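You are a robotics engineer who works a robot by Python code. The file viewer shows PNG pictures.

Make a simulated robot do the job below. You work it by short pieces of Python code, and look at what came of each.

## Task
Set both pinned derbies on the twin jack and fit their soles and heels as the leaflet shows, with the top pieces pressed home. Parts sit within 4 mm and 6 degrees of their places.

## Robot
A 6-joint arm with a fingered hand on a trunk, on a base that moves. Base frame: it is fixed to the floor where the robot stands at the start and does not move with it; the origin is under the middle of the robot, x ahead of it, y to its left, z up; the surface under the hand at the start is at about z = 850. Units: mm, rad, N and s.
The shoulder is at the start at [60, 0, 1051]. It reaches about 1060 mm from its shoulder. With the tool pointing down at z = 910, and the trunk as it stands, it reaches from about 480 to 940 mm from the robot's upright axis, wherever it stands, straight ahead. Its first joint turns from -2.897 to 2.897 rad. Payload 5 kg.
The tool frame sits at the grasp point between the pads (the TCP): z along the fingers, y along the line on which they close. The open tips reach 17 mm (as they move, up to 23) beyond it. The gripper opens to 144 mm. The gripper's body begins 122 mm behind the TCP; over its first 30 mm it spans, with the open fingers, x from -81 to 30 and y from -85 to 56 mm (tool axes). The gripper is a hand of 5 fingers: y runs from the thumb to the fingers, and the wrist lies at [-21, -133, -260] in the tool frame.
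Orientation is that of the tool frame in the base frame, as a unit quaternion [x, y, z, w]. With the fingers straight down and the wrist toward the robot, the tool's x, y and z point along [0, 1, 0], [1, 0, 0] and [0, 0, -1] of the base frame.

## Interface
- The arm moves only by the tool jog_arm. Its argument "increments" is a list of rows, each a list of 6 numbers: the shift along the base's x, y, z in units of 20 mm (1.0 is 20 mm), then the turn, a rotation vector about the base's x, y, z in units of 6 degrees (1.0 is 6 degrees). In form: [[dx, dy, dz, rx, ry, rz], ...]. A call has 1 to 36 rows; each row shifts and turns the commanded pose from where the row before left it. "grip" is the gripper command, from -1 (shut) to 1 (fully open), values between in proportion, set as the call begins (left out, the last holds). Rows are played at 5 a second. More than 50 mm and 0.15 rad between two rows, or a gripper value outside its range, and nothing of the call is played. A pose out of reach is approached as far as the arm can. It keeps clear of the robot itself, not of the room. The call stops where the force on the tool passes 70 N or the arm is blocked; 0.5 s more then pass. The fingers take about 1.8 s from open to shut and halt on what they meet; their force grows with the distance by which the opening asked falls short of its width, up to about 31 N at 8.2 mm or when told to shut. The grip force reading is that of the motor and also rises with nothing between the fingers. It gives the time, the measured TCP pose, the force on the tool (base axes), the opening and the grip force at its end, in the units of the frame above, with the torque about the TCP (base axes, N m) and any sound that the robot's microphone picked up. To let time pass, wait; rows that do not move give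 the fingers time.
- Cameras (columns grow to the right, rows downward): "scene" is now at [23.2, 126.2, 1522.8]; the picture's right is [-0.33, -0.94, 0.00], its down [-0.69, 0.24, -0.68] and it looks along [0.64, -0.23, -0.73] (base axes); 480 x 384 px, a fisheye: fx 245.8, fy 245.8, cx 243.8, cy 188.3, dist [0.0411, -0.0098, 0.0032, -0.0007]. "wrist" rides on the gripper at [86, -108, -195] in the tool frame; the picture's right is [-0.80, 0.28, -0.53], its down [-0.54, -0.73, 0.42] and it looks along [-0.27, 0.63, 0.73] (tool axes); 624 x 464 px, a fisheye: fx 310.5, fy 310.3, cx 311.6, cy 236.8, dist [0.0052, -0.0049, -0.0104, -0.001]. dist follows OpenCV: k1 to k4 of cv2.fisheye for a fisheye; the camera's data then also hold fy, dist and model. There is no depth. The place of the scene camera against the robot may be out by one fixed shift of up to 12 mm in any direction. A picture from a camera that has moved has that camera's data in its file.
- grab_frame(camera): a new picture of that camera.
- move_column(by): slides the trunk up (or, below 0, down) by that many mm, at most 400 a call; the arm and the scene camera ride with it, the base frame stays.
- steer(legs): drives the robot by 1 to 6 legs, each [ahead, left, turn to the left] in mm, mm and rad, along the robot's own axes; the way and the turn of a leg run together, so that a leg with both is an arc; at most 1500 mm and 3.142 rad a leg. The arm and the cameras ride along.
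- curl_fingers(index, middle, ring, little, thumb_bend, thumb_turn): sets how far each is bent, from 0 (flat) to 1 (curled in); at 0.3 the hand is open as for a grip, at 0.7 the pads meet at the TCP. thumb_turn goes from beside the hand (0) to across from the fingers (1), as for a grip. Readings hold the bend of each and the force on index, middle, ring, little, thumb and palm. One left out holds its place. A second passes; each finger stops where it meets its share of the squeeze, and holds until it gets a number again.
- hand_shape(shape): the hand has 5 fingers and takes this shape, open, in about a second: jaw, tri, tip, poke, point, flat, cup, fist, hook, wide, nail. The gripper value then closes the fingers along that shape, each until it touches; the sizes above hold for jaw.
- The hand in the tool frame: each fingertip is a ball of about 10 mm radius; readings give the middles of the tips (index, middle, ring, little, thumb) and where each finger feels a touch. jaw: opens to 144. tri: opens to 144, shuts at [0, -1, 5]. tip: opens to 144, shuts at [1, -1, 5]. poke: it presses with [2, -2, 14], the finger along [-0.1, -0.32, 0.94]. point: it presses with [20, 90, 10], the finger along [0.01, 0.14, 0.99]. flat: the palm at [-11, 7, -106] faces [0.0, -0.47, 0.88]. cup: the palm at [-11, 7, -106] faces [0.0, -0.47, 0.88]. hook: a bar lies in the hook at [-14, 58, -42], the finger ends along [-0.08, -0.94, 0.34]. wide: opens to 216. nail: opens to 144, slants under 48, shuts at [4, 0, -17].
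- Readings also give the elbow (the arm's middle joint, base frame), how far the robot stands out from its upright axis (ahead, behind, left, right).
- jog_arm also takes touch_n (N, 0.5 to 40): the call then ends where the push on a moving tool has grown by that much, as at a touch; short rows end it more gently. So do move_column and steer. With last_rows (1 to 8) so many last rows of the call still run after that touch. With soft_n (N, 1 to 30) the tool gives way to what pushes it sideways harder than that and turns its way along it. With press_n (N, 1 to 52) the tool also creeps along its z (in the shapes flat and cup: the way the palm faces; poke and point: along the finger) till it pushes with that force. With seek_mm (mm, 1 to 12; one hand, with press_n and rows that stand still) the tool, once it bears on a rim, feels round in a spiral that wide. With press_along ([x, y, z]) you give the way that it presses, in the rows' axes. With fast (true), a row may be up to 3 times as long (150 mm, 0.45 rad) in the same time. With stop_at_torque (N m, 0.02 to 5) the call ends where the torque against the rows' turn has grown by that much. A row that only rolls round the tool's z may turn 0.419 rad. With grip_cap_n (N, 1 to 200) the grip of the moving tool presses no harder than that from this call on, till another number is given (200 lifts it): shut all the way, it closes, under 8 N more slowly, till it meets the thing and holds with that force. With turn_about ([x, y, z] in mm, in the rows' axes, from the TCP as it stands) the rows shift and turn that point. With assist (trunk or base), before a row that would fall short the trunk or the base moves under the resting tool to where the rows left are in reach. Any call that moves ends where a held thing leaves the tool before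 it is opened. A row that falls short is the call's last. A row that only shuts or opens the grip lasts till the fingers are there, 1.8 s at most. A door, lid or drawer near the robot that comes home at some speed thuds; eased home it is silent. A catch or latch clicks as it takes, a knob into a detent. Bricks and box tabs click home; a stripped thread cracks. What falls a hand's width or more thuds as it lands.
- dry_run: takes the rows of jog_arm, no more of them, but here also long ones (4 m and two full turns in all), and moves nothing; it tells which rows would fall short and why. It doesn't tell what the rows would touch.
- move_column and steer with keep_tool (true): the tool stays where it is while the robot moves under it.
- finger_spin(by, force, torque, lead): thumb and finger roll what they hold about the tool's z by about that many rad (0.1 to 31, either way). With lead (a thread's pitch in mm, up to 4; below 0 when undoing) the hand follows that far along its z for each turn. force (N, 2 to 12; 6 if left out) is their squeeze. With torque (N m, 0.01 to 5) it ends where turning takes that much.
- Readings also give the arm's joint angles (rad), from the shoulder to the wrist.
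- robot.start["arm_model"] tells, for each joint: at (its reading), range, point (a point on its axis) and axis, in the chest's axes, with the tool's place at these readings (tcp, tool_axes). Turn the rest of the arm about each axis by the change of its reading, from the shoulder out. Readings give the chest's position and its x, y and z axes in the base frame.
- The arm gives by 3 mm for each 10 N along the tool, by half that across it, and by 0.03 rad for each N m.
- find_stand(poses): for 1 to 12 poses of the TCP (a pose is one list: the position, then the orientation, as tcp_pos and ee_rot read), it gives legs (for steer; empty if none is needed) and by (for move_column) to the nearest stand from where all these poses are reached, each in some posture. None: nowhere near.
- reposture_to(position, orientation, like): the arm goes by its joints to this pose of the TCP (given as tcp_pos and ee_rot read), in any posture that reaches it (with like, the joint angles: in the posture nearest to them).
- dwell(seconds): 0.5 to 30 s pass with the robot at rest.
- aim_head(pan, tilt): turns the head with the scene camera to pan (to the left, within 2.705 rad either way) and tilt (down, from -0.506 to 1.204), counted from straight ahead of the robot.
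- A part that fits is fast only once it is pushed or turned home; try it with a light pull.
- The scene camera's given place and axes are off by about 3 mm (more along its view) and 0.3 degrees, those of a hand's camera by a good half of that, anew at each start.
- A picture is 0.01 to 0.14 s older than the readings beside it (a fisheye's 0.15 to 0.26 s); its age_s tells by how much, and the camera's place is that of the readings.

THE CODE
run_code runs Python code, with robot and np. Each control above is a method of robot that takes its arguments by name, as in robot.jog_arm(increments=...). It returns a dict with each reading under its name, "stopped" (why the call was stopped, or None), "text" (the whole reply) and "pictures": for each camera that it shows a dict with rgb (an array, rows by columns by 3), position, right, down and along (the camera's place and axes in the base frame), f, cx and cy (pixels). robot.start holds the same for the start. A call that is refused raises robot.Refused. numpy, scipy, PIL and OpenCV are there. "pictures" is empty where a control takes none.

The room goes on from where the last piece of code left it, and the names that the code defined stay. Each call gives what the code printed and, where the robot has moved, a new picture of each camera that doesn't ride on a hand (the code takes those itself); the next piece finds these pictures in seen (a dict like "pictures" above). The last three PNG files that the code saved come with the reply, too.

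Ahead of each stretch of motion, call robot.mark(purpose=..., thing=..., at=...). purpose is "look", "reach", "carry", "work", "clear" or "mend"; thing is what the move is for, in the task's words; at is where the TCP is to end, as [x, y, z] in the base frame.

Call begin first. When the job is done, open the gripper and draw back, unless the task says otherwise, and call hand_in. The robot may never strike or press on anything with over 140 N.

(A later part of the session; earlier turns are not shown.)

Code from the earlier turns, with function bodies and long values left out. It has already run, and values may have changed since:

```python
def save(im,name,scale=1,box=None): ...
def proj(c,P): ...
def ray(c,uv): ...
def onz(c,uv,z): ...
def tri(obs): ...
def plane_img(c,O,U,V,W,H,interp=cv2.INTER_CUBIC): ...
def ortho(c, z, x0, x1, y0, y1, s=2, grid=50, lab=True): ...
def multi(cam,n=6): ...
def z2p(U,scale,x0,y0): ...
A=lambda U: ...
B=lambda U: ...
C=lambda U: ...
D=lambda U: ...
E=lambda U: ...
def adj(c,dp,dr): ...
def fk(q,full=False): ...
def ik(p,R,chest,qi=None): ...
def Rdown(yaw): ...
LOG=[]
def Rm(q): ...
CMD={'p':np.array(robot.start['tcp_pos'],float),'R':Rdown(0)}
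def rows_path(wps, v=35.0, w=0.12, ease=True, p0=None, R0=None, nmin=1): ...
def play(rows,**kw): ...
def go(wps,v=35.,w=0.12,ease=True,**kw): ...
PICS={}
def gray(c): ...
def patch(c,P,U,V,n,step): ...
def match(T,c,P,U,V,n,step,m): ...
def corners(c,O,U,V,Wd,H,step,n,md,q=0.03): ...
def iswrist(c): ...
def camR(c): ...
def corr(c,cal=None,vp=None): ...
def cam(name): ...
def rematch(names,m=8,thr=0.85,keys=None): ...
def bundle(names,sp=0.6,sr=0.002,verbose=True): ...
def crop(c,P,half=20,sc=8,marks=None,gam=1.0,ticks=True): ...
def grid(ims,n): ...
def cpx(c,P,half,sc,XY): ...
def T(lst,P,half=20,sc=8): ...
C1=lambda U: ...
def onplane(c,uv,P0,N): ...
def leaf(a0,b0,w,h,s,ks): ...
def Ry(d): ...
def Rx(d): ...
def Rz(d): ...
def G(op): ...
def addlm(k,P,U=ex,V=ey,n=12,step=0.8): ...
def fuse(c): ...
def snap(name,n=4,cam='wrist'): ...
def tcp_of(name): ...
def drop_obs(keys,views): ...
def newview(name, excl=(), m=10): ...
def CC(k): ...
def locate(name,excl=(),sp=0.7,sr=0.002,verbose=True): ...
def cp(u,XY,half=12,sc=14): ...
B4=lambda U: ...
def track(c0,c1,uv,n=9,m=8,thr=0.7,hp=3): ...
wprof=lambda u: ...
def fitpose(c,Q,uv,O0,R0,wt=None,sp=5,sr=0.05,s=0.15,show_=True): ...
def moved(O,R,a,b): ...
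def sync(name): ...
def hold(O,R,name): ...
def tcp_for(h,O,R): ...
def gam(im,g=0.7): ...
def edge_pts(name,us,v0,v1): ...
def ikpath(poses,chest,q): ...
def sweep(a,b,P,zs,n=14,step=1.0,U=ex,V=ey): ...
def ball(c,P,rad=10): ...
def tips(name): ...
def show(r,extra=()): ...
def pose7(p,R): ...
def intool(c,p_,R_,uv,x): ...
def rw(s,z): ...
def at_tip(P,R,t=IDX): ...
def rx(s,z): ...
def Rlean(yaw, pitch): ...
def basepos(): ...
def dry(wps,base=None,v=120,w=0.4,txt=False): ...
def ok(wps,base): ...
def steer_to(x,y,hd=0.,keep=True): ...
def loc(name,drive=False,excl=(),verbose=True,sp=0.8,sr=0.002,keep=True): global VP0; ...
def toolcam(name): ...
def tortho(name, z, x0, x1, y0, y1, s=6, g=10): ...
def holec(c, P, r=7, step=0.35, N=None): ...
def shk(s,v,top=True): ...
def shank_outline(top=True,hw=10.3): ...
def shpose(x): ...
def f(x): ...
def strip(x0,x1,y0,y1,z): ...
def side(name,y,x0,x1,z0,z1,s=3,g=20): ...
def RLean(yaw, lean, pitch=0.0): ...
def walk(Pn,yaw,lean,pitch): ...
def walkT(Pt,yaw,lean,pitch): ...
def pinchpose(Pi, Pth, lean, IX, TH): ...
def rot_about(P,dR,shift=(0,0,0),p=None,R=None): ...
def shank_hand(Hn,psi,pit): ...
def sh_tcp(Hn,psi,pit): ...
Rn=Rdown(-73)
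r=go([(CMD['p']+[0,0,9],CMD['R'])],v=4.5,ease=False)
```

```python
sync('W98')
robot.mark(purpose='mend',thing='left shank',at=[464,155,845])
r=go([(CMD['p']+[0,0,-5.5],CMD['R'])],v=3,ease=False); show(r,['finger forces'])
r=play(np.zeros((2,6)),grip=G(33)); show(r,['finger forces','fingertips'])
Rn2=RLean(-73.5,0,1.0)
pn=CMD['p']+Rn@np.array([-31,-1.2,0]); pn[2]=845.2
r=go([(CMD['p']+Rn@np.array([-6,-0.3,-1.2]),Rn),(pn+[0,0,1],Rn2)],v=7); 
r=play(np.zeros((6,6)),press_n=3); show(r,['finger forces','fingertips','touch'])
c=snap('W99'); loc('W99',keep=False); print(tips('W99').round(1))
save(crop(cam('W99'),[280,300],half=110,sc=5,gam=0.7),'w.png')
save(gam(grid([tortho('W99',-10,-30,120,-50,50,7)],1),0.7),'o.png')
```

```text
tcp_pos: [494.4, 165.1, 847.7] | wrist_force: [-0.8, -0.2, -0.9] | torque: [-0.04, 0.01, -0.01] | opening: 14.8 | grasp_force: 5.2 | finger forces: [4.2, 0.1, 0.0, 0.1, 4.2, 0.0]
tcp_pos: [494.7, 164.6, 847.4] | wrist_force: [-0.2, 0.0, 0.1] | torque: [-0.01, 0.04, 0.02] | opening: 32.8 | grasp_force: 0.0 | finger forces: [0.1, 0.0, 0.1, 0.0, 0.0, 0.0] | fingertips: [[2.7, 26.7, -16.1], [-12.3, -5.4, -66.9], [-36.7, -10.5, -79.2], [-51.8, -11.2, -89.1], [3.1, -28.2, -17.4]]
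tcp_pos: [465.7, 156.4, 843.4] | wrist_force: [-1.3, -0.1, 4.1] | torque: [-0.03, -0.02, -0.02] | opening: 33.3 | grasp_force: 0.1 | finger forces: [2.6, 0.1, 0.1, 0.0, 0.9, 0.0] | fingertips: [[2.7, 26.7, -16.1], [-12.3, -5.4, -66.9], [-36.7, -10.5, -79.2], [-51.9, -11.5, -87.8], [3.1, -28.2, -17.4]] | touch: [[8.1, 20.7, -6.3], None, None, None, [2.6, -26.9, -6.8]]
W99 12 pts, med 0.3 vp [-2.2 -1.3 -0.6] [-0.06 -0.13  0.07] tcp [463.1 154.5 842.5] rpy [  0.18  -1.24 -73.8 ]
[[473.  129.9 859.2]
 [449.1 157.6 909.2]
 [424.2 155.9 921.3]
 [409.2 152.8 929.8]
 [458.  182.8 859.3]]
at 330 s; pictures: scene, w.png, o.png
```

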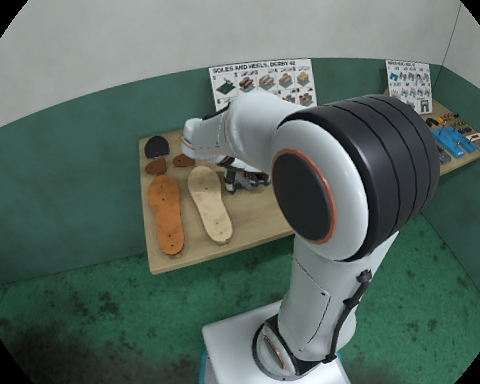

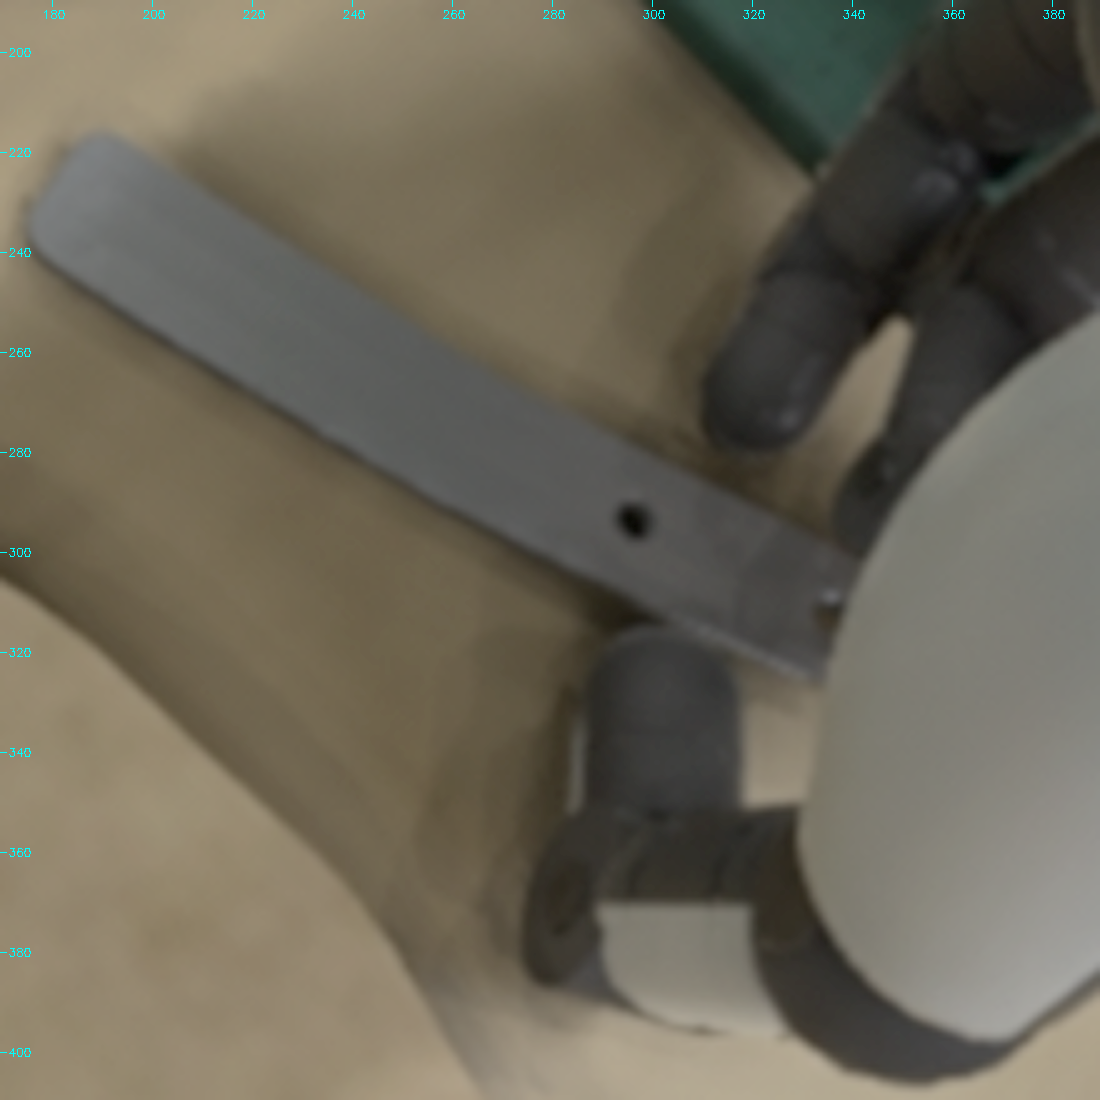

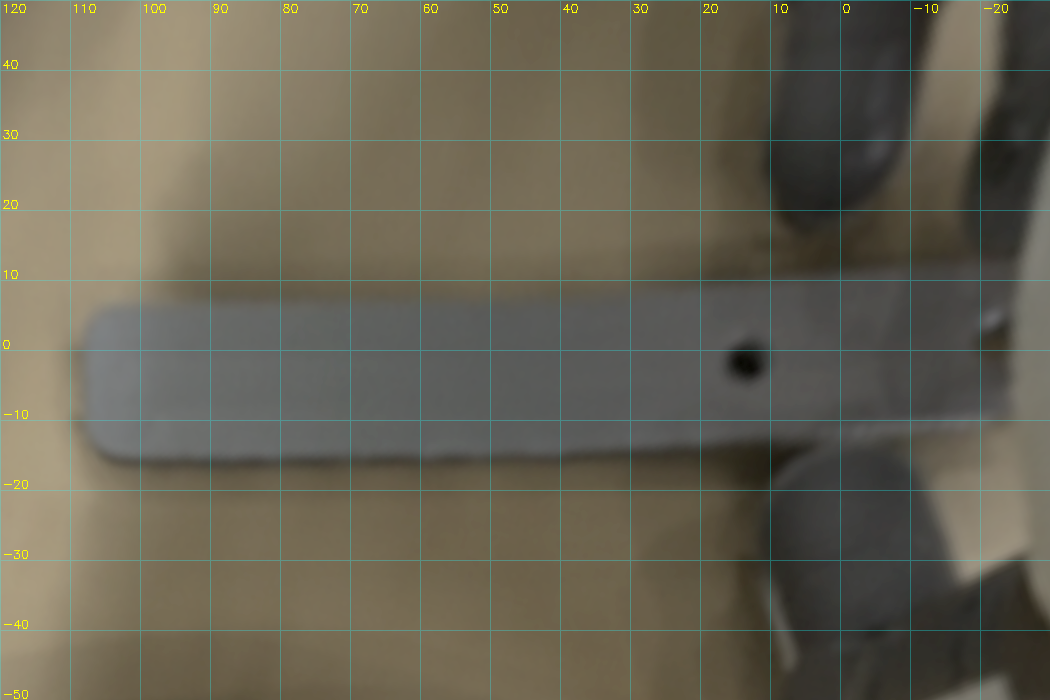

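```python
import time, inspect
save('a.png',PICS['W99']['rgb']) if False else None
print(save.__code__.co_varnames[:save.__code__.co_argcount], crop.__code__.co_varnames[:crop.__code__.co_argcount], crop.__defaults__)
im=tortho('W99',-7,-40,120,-50,50,6)
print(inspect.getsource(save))
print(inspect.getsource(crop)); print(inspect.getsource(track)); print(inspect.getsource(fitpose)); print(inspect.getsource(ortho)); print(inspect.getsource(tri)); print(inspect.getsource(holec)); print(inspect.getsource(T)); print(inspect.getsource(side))
from PIL import Image
Image.fromarray(im).save('a.png'); Image.fromarray(PICS['W99']['rgb'].astype(np.uint8)).resize((1248,928)).save('b.png')
```

```text
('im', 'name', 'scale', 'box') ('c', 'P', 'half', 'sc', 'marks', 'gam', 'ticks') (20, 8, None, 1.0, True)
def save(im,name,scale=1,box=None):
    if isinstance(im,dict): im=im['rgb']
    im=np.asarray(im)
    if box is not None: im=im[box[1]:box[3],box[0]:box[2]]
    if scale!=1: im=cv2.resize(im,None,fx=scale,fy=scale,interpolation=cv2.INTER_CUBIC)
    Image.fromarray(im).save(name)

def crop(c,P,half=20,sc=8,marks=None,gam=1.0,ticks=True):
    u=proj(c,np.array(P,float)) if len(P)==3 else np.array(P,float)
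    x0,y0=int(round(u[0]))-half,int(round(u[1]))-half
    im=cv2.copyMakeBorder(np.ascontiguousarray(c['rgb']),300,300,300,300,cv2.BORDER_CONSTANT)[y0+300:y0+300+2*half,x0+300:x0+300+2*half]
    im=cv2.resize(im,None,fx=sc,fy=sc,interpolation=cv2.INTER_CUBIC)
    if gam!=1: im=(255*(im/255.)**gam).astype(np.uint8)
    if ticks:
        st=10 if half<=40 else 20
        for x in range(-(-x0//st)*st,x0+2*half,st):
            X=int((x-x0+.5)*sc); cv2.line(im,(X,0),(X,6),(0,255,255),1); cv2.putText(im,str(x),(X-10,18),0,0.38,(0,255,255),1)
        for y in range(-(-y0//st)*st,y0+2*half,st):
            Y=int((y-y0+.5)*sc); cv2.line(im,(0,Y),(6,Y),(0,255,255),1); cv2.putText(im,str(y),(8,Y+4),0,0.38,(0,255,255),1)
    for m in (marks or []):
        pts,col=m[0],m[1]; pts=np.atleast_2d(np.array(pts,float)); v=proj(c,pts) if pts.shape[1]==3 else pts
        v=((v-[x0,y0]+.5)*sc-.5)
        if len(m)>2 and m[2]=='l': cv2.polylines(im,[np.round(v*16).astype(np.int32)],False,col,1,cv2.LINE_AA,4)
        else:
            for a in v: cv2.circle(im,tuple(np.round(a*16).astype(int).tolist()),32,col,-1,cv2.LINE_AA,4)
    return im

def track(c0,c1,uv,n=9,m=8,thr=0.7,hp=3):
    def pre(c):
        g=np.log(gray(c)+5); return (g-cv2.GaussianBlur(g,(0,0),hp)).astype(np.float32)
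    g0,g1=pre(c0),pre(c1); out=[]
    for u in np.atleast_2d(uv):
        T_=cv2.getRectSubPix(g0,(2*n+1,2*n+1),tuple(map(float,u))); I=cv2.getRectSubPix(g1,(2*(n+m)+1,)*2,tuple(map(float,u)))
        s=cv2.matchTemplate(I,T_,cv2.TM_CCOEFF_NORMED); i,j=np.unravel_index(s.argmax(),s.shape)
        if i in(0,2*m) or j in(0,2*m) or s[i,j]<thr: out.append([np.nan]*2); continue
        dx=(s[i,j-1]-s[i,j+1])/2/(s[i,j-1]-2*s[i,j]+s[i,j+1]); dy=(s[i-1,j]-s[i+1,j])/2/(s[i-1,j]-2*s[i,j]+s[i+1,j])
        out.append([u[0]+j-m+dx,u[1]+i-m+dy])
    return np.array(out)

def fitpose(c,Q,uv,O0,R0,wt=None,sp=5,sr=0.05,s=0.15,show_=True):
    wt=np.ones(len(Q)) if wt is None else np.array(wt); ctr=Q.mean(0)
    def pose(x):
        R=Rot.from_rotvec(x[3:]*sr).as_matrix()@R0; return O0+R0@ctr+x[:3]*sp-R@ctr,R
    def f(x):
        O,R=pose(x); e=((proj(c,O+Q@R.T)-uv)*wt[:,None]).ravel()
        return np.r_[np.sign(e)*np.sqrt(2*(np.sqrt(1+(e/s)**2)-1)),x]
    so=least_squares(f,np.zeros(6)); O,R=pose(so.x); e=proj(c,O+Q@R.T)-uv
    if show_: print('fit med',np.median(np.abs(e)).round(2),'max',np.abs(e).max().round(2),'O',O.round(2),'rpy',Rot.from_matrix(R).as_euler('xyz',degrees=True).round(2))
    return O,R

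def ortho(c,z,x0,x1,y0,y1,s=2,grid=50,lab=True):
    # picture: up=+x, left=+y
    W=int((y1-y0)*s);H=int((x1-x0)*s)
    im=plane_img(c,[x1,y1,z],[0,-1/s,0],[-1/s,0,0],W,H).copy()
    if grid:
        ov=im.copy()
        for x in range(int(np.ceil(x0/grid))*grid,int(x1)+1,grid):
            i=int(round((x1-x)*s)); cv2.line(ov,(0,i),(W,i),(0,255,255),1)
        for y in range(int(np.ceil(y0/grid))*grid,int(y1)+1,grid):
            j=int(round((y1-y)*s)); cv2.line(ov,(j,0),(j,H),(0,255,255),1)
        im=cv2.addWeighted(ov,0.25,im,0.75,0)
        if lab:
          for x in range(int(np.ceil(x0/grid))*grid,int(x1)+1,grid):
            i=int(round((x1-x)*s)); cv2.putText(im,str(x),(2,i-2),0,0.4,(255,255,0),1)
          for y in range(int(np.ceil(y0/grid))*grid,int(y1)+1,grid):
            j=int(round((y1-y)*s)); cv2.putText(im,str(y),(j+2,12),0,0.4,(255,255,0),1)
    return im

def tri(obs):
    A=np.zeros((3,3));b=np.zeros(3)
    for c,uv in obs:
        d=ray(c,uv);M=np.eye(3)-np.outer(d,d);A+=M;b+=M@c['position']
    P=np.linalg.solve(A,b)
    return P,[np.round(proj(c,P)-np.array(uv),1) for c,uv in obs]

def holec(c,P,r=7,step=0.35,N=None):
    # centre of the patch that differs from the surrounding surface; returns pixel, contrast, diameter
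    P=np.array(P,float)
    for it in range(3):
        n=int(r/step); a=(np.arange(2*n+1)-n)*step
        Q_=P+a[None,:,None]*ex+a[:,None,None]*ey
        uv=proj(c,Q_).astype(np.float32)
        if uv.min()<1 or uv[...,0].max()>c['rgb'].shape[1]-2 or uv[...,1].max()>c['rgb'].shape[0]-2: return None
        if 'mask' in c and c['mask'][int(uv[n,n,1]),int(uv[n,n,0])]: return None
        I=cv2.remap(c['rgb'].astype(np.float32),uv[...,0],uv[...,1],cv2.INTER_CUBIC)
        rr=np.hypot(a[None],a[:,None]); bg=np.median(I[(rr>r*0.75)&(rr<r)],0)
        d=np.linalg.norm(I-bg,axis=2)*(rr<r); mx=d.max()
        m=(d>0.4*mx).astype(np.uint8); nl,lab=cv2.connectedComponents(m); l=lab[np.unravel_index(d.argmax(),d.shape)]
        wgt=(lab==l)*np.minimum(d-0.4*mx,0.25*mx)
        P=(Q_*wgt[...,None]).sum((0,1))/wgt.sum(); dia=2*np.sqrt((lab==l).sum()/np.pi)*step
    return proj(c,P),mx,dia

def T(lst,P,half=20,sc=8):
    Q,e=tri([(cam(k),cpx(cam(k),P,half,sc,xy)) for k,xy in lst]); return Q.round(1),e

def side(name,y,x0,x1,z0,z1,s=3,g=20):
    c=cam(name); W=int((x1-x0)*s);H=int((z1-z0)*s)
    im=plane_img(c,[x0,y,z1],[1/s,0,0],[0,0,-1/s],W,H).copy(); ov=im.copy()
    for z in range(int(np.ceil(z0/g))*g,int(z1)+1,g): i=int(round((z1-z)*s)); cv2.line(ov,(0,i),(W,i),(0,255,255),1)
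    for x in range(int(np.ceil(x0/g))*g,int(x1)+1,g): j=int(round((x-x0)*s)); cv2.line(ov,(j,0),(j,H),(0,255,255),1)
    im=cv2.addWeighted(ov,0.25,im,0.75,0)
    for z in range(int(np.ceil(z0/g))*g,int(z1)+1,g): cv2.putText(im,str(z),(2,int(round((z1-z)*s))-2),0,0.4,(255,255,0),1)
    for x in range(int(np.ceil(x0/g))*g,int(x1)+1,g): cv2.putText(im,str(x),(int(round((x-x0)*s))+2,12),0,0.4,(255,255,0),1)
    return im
at 330 s; pictures: a.png, b.png
```

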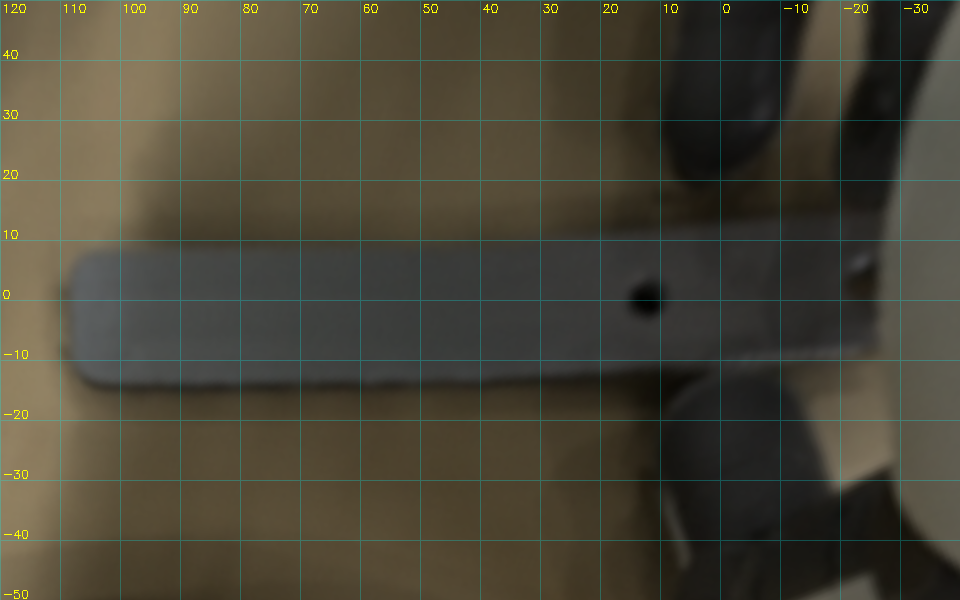

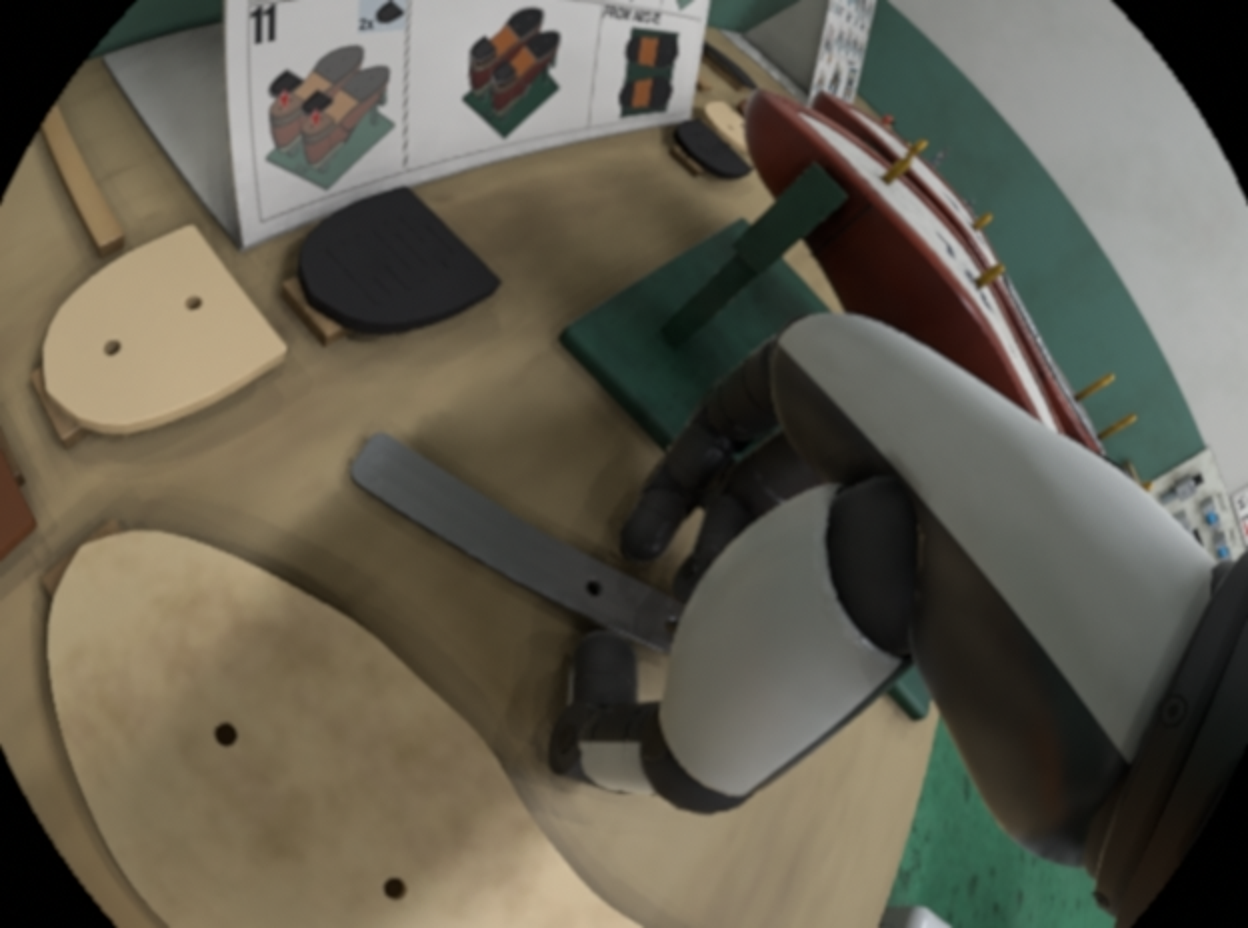

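```python
robot.mark(purpose='mend',thing='left shank',at=[463,154,843])
r=play(np.zeros((8,6)),grip=-1,grip_cap_n=8,press_n=3); show(r,['fingertips','touch','finger forces'])
snap('W100'); loc('W100')
im=tortho('W100',-10,-40,120,-50,50,6)
Image.fromarray(im).save('a.png'); save(PICS['W100'],'b.png',3,(150,160,420,400))
```

```text
tcp_pos: [465.5, 156.6, 843.1] | wrist_force: [0.5, 0.1, 1.7] | torque: [-0.02, -0.02, 0.0] | opening: 15.6 | grasp_force: 5.1 | fingertips: [[4.5, 17.1, -16.5], [-12.3, -5.3, -75.8], [-35.3, -7.9, -86.4], [-51.7, -9.6, -95.5], [4.1, -20.5, -18.2]] | touch: [[2.8, 9.4, -7.8], None, None, None, [4.0, -13.4, -8.7]] | finger forces: [5.5, 0.0, 0.1, 0.1, 5.4, 0.0]
W100 12 pts, med 0.32 vp [-1.7 -1.2 -0.6] [-0.08 -0.12  0.07] tcp [463.5 154.7 842.2] rpy [  0.16  -1.22 -73.74]
at 332 s; pictures: scene, a.png, b.png
```

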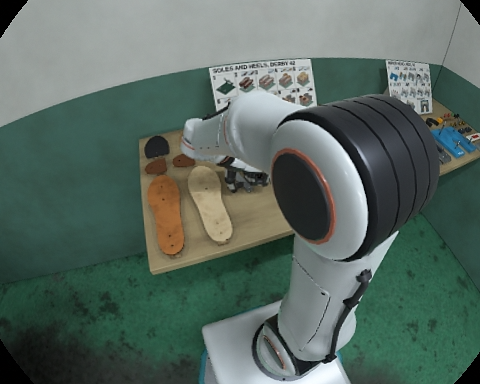

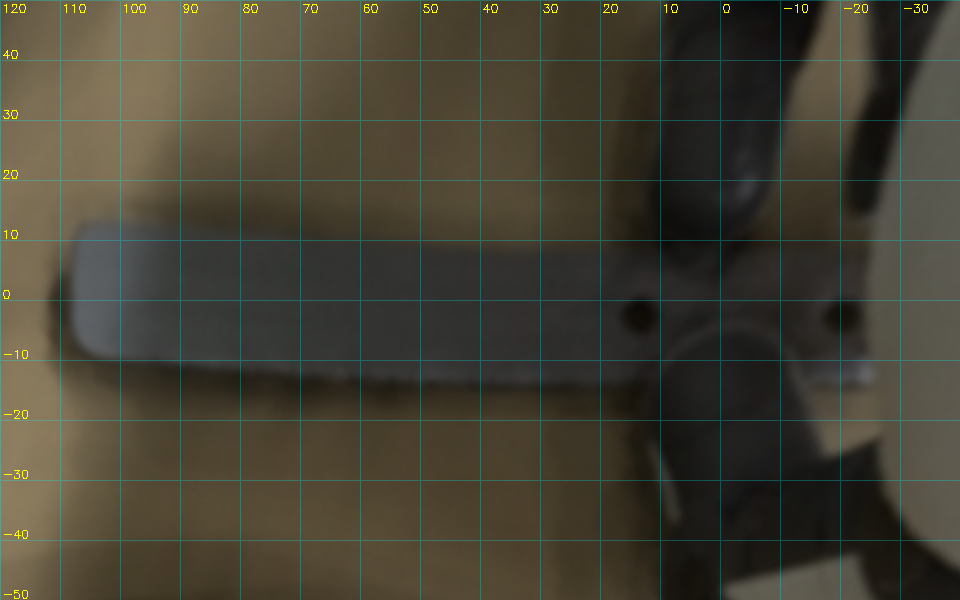

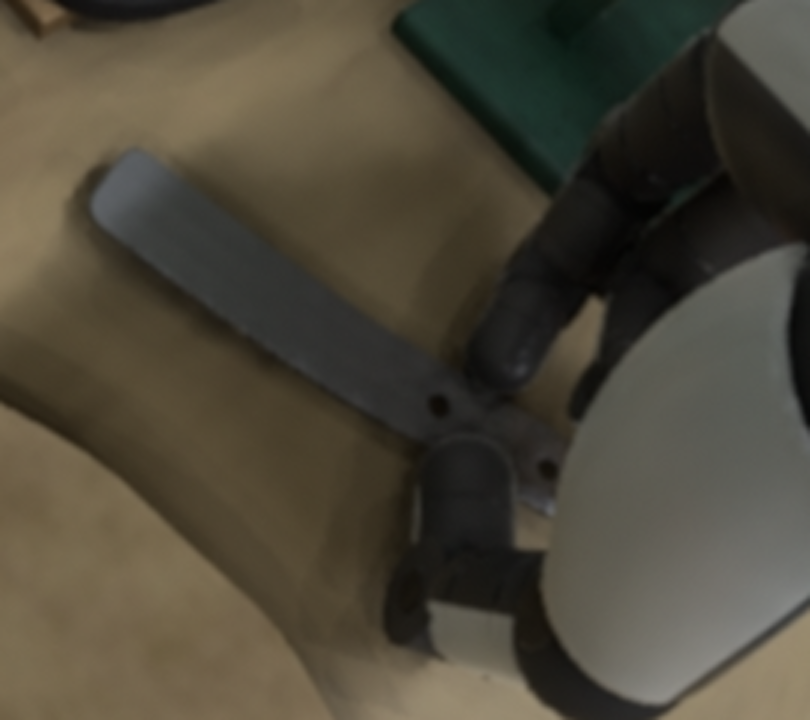

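```python
sync('W100')
r=play([[0,0,.15,0,0,0]]*4+[[0,0,0,0,0,0]]); show(r,['fingertips','touch','finger forces'])
snap('W101'); loc('W101')
im=np.vstack([tortho('W100',-10,-40,120,-30,30,6),tortho('W101',-10,-40,120,-30,30,6)])
Image.fromarray(im).save('a.png'); save(PICS['W101'],'b.png',3,(150,160,420,400))
```

```text
tcp_pos: [464.2, 155.6, 854.2] | wrist_force: [0.1, 0.1, -0.8] | torque: [0.0, 0.01, 0.03] | opening: 13.2 | grasp_force: 7.7 | fingertips: [[3.6, 16.1, -15.0], [-12.1, -2.7, -82.9], [-35.5, -6.6, -91.9], [-51.0, -8.2, -99.1], [4.1, -20.5, -18.2]] | touch: [[-2.5, 10.0, -7.2], None, None, None, [2.6, -12.8, -7.7]] | finger forces: [6.6, 0.0, 0.0, 0.0, 7.6, 0.0]
W101 14 pts, med 0.29 vp [-2.5 -0.6 -1. ] [ 0.01 -0.1  -0.01] tcp [462.4 155.1 853.7] rpy [ 5.000e-02 -1.220e+00 -7.381e+01]
at 333 s; pictures: scene, a.png, b.png
```

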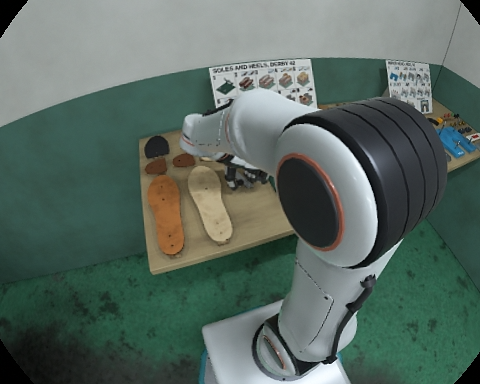

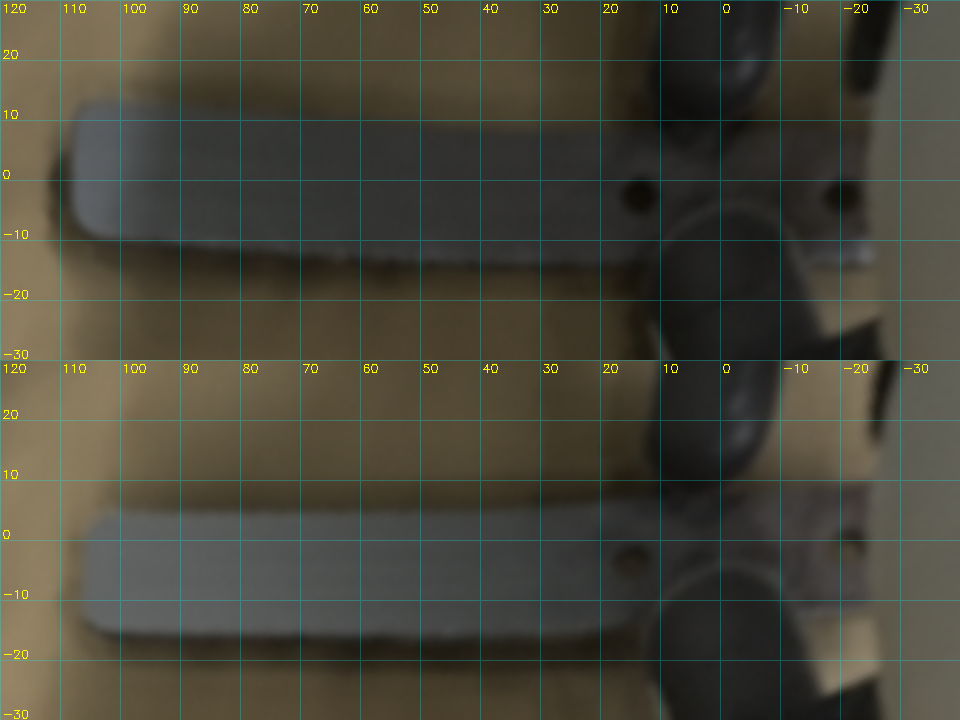

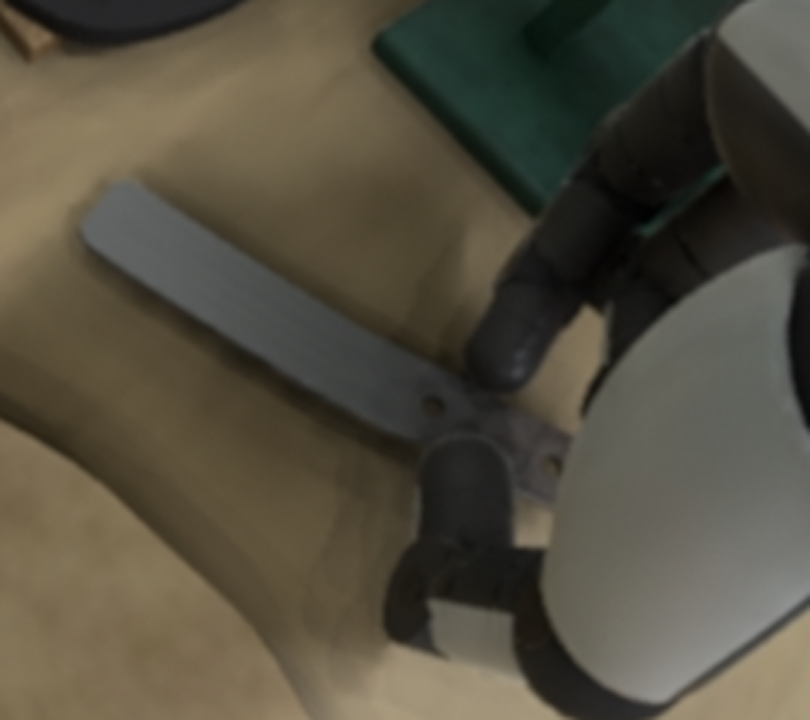

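```python
r=play([[0,0,.2,0,0,0]]*3+[[0,0,0,0,0,0]]); show(r,['fingertips','touch','finger forces'])
snap('W102'); loc('W102')
im=np.vstack([tortho('W101',-10,-40,120,-30,30,6),tortho('W102',-10,-40,120,-30,30,6)])
Image.fromarray(im).save('a.png'); save(PICS['W102'],'b.png',3,(150,160,420,400))
```

```text
tcp_pos: [464.3, 156.2, 865.4] | wrist_force: [-0.1, -0.1, 0.0] | torque: [0.01, 0.03, 0.0] | opening: 13.2 | grasp_force: 7.8 | fingertips: [[3.6, 16.1, -15.0], [-12.1, -2.7, -82.9], [-34.1, -5.5, -93.6], [-52.6, -7.9, -100.1], [4.2, -18.8, -18.1]] | touch: [[-1.6, 10.1, -7.3], None, None, None, [3.2, -11.9, -9.3]] | finger forces: [6.9, 0.0, 0.0, 0.1, 7.9, 0.0]
W102 15 pts, med 0.29 vp [-3.2 -0.9 -0.6] [ 0.1  -0.05 -0.03] tcp [461.8 155.  865.1] rpy [ 5.000e-02 -1.170e+00 -7.375e+01]
at 334 s; pictures: scene, a.png, b.png
```

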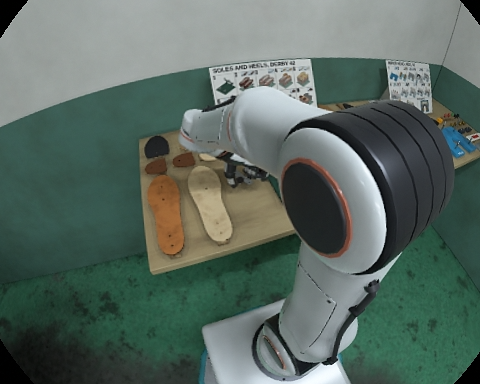

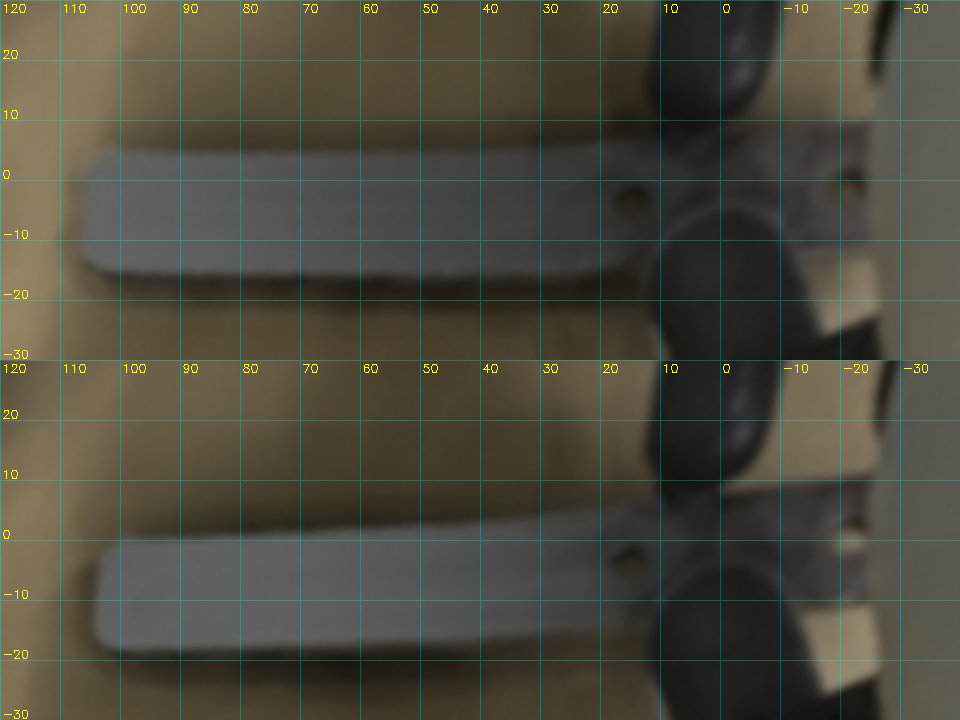

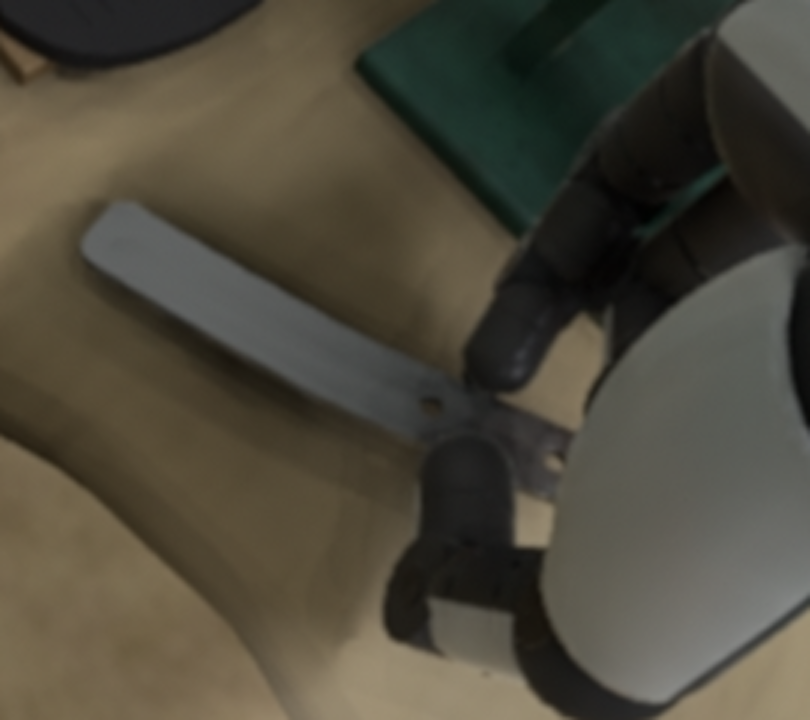

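```python
for i,(rows,kw,r) in enumerate(LOG):
    if r['clock']>150:
        t=r.get('touch')
        print(i,r['clock'],len(rows),np.round(np.sum(rows,0)*[20,20,20,6,6,6],0).tolist(),kw,'|',r['shape'],r['opening'],r['grasp_force'],np.round(r['tcp_pos']).tolist(),[x for x in t if x] if t else None,r['stopped'])
print([(k,PICS[k]['r']['clock']) for k in PICS if k.startswith('W') and 'r' in PICS[k] and PICS[k]['r']['clock']>150])
```

```text
243.3 2 [-0.0, 0.0, -1.0, 0.0, -0.0, 0.0] {} | nail 138.1 0.0 [774.0, 209.0, 864.0] [[2.9, 77.2, 10.0], [10.2, -77.8, 3.5]] None
92 245.1 5 [0.0, 0.0, 0.0, 0.0, 0.0, 0.0] {'grip': 0.6666666666666667, 'grip_cap_n': 10} | nail 132.6 9.5 [775.0, 209.0, 866.0] [[1.2, 66.5, 9.7], [0.5, -65.8, 12.7]] None
93 246.3 3 [0.0, 3.0, 14.0, 0.0, 0.0, 0.0] {} | nail 128.6 9.8 [772.0, 213.0, 875.0] [[3.5, 60.9, 16.3]] stopped in row 3: the held thing left the tool; the commanded pose is now the measured one
94 248.3 6 [1.0, -18.0, 11.0, -9.0, -1.0, 3.0] {'grip': 0.38888888888888884, 'touch_n': 5} | nail 99.6 0.1 [775.0, 194.0, 886.0] None None
95 251.0 12 [-1.0, -11.0, -17.0, -6.0, -2.0, 12.0] {'grip': 0.29166666666666674, 'touch_n': 4.5} | nail 92.7 0.1 [773.0, 182.0, 869.0] [[5.0, 62.3, 16.9], [5.4, -64.9, 16.2]] None
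96 253.6 11 [-2.0, 10.0, 0.0, 2.0, 2.0, -10.0] {} | nail 91.7 0.1 [771.0, 192.0, 870.0] [[3.8, 61.4, 17.2], [11.5, -56.4, 5.2]] None
97 256.6 13 [5.0, -3.0, 6.0, 4.0, 1.0, -22.0] {} | nail 90.4 0.1 [777.0, 190.0, 875.0] None None
98 258.2 6 [-1.0, 0.0, -7.0, -1.0, -3.0, -0.0] {'touch_n': 4} | nail 90.8 0.0 [775.0, 191.0, 869.0] [[1.0, -64.2, 16.1]] None
99 260.3 9 [1.0, -3.0, -1.0, -2.0, 0.0, 8.0] {} | nail 90.4 0.1 [776.0, 189.0, 870.0] [[3.3, -61.6, 15.8]] None
100 263.4 13 [-2.0, 10.0, 3.0, 2.0, -2.0, 10.0] {'touch_n': 9} | nail 93.0 0.0 [774.0, 195.0, 870.0] [[3.0, 60.0, 15.2], [3.9, -64.1, 15.1]] None
101 264.2 2 [0.0, 0.0, 4.0, 0.0, 0.0, 0.0] {} | nail 93.5 0.0 [774.0, 197.0, 873.0] [[1.6, 59.1, 17.2], [4.7, -64.4, 15.5]] None
102 265.2 3 [-3.0, 1.0, -4.0, 0.0, 3.0, 2.0] {'grip': 0.8819444444444444} | nail 134.4 0.0 [773.0, 198.0, 870.0] None None
103 266.8 4 [0.0, 0.0, -7.0, -0.0, 0.0, 0.0] {'touch_n': 5} | nail 132.7 0.0 [771.0, 197.0, 866.0] [[4.5, -80.0, 11.1]] stopped in row 4: the force on the tool changed by as much as was asked; the commanded pose now lies on the row's line, as far along as the tool got
104 267.6 1 [-0.0, -0.0, -1.0, -0.0, -1.0, -0.0] {} | nail 130.6 0.0 [770.0, 197.0, 865.0] [[4.8, -79.0, 10.4]] None
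105 273.8 6 [0.0, 0.0, 0.0, 0.0, 0.0, 0.0] {'grip': 0.5138888888888888, 'grip_cap_n': 4} | nail 125.4 3.8 [771.0, 197.0, 866.0] [[1.0, -76.5, 14.5]] None
106 278.9 6 [-0.0, -0.0, 1.0, 0.0, -0.0, 0.0] {'grip': 0.48611111111111116, 'grip_cap_n': 6} | nail 125.3 5.4 [770.0, 198.0, 865.0] [[0.4, -74.7, 13.4]] None
107 280.1 5 [-0.0, 0.0, 0.0, 0.0, 0.0, 0.0] {'grip': 0.4305555555555556, 'grip_cap_n': 9} | nail 118.2 8.7 [770.0, 198.0, 866.0] [[0.3, 57.9, 5.3], [-1.1, -75.2, 14.5]] None
108 281.4 4 [-1.0, -0.0, 4.0, 0.0, -3.0, -0.0] {} | nail 117.6 8.5 [770.0, 197.0, 871.0] [[0.5, 58.8, 4.9], [0.9, -75.3, 13.7]] None
109 284.4 13 [3.0, 27.0, 14.0, 3.0, -10.0, 20.0] {} | nail 118.5 8.8 [765.0, 223.0, 882.0] [[-0.2, 60.4, 5.0], [-1.4, -72.8, 14.7]] None
110 287.2 11 [6.0, 3.0, -8.0, -6.0, 11.0, -1.0] {} | nail 114.5 9.2 [779.0, 226.0, 875.0] [[-0.6, 60.0, 5.5], [0.8, -73.9, 15.0]] None
111 290.1 13 [3.0, -1.0, -4.0, -3.0, 9.0, -11.0] {'touch_n': 4} | nail 114.5 8.9 [783.0, 226.0, 873.0] [[1.3, 62.6, 7.8], [1.2, -74.8, 16.5]] None
112 291.0 2 [0.0, 0.0, 0.0, 0.0, 0.0, 0.0] {'grip': 0.6319444444444444, 'grip_cap_n': 10} | nail 116.5 0.1 [783.0, 227.0, 873.0] [[2.6, 73.9, 14.8]] None
113 292.3 4 [-7.0, -3.0, 10.0, 4.0, -0.0, -1.0] {} | nail 116.9 0.1 [775.0, 223.0, 880.0] None None
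114 293.5 4 [-3.0, -2.0, 1.0, 5.0, 0.0, -0.0] {'grip': 0.9444444444444444} | nail 135.1 0.0 [773.0, 220.0, 882.0] None None
115 295.7 7 [-6.0, -1.0, -16.0, 1.0, -1.0, 0.0] {'touch_n': 3} | nail 134.6 0.1 [767.0, 219.0, 866.0] [[3.5, 79.0, 13.1], [4.4, -93.7, 11.5]] stopped in row 7: the force on the tool changed by as much as was asked; the commanded pose now lies on the row's line, as far along as the tool got
116 297.4 6 [1.0, 0.0, 0.0, 0.0, 0.0, 0.0] {'grip': 0.7222222222222223, 'grip_cap_n': 8} | nail 133.9 7.7 [768.0, 218.0, 866.0] [[1.9, 67.9, 2.0], [1.4, -68.0, 0.6]] None
117 298.9 10 [-14.0, 10.0, 36.0, 0.0, 0.0, 0.0] {} | nail 127.9 8.0 [763.0, 221.0, 881.0] None stopped in row 6: the held thing left the tool; the commanded pose is now the measured one
118 300.8 7 [19.0, 5.0, 1.0, -10.0, -2.0, 2.0] {'grip': 0.6527777777777777} | nail 119.4 0.1 [782.0, 227.0, 884.0] None None
119 302.2 5 [1.0, 0.0, -11.0, 0.0, 0.0, 0.0] {'touch_n': 3} | nail 119.4 0.1 [784.0, 227.0, 872.0] None None
120 302.7 1 [-0.0, -0.0, 0.0, 0.0, -1.0, -0.0] {} | nail 119.4 0.0 [784.0, 227.0, 873.0] None None
121 304.3 5 [0.0, 0.0, 0.0, 0.0, 0.0, 0.0] {'grip': 0.38888888888888884, 'grip_cap_n': 9} | nail 112.9 8.9 [784.0, 227.0, 873.0] [[-0.3, 57.8, 2.7], [3.7, -75.9, 15.2]] None
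122 306.7 10 [-35.0, 14.0, 18.0, 0.0, 0.0, 0.0] {} | nail 112.8 8.8 [749.0, 241.0, 890.0] [[0.5, 58.6, 2.7], [5.1, -74.9, 16.2]] None
123 310.4 16 [-241.0, -72.0, -12.0, 1.0, -3.0, -0.0] {} | nail 99.6 0.0 [513.0, 172.0, 882.0] None stopped in row 16: the held thing left the tool; the commanded pose is now the measured one
124 312.0 6 [-5.0, -4.0, -16.0, -0.0, 0.0, -0.0] {'touch_n': 2.5} | nail 100.1 0.1 [509.0, 169.0, 872.0] [[5.9, 58.9, 13.7], [3.0, -68.7, 16.5]] stopped in row 5: the force on the tool changed by as much as was asked; the commanded pose now lies on the row's line, as far along as the tool got
125 312.9 2 [0.0, 0.0, 16.0, 0.0, 0.0, 0.0] {} | nail 100.0 0.0 [509.0, 169.0, 888.0] None None
126 316.8 17 [-14.0, -2.0, -8.0, 32.0, -16.0, -87.0] {'grip': -0.5694444444444444, 'grip_cap_n': 200} | nail 32.7 0.1 [496.0, 166.0, 880.0] None None
127 318.5 7 [-1.0, -2.0, -29.0, 0.0, 0.0, -0.0] {'touch_n': 3} | nail 32.7 0.0 [497.0, 164.0, 851.0] None None
128 319.8 5 [0.0, 0.0, 0.0, 0.0, 0.0, 0.0] {'press_n': 3} | nail 32.7 0.1 [495.0, 164.0, 844.0] [[7.4, 20.4, -5.9]] None
129 320.9 4 [0.0, 0.0, 0.0, 0.0, 0.0, 0.0] {'press_n': 3} | nail 30.5 0.0 [495.0, 164.0, 845.0] [[7.9, 19.6, -4.4]] None
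130 323.6 8 [0.0, 0.0, 0.0, 0.0, 0.0, 0.0] {'grip': -1.0, 'grip_cap_n': 5, 'press_n': 3} | nail 15.2 4.4 [495.0, 164.0, 844.0] [[2.6, 9.7, -7.2], [-2.7, -12.7, -6.7]] None
131 324.5 2 [0.0, 0.0, 9.0, 0.0, 0.0, 0.0] {} | nail 14.8 5.4 [496.0, 164.0, 852.0] [[-2.0, 8.6, -8.4], [-2.8, -13.2, -6.9]] None
132 325.2 2 [0.0, 0.0, -6.0, 0.0, 0.0, 0.0] {} | nail 14.8 5.2 [494.0, 165.0, 848.0] [[-1.9, 9.1, -8.5], [-3.5, -12.5, -6.5]] None
133 326.8 2 [0.0, 0.0, 0.0, 0.0, 0.0, 0.0] {'grip': -0.5416666666666667} | nail 32.8 0.0 [495.0, 165.0, 847.0] None None
134 328.5 6 [-30.0, -8.0, 1.0, -1.0, -1.0, -1.0] {} | nail 32.8 0.2 [464.0, 157.0, 848.0] None None
135 329.8 6 [0.0, 0.0, 0.0, 0.0, 0.0, 0.0] {'press_n': 3} | nail 33.3 0.1 [466.0, 156.0, 843.0] [[8.1, 20.7, -6.3], [2.6, -26.9, -6.8]] None
136 331.8 8 [0.0, 0.0, 0.0, 0.0, 0.0, 0.0] {'grip': -1, 'grip_cap_n': 8, 'press_n': 3} | nail 15.6 5.1 [466.0, 157.0, 843.0] [[2.8, 9.4, -7.8], [4.0, -13.4, -8.7]] None
137 333.2 5 [0.0, 0.0, 12.0, 0.0, 0.0, 0.0] {} | nail 13.2 7.7 [464.0, 156.0, 854.0] [[-2.5, 10.0, -7.2], [2.6, -12.8, -7.7]] None
138 334.4 4 [0.0, 0.0, 12.0, 0.0, 0.0, 0.0] {} | nail 13.2 7.8 [464.0, 156.0, 865.0] [[-1.6, 10.1, -7.3], [3.2, -11.9, -9.3]] None
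[('W46', 151.9), ('W47', 155.7), ('W48', 163.3), ('W49', 168.1), ('W50', 169.8), ('W51', 172.3), ('W52', 174.8), ('W53', 176.3), ('W54', 179.1), ('W55', 180.9), ('W56', 183.5), ('W57', 185.1), ('W58', 186.9), ('W59', 189.1), ('W60', 202.4), ('W61', 204.5), ('W62', 205.6), ('W63', 207.1), ('W64', 209.1), ('W65', 211.2), ('W66', 219.4), ('W67', 224.8), ('W68', 229.2), ('W69', 237.2), ('W70', 242.9), ('W71', 245.1), ('W72', 248.3), ('W73', 251.0), ('W74', 253.6), ('W75', 258.2), ('W76', 260.3), ('W77', 263.4), ('W78', 266.8), ('W79', 273.8), ('W80', 278.9), ('W81', 280.1), ('W82', 281.4), ('W83', 284.4), ('W84', 287.2), ('W85', 290.1), ('W86', 293.5), ('W87', 295.7), ('W88', 297.4), ('W89', 298.9), ('W90', 300.8), ('W91', 302.2), ('W92', 304.3), ('W93', 306.7), ('W94', 312.0), ('W95', 316.8), ('W96', 319.8), ('W97', 323.6), ('W98', 324.5), ('W99', 329.8), ('W100', 331.8), ('W101', 333.2), ('W102', 334.4)]
at 334 s; pictures: none, as the robot has not moved
```

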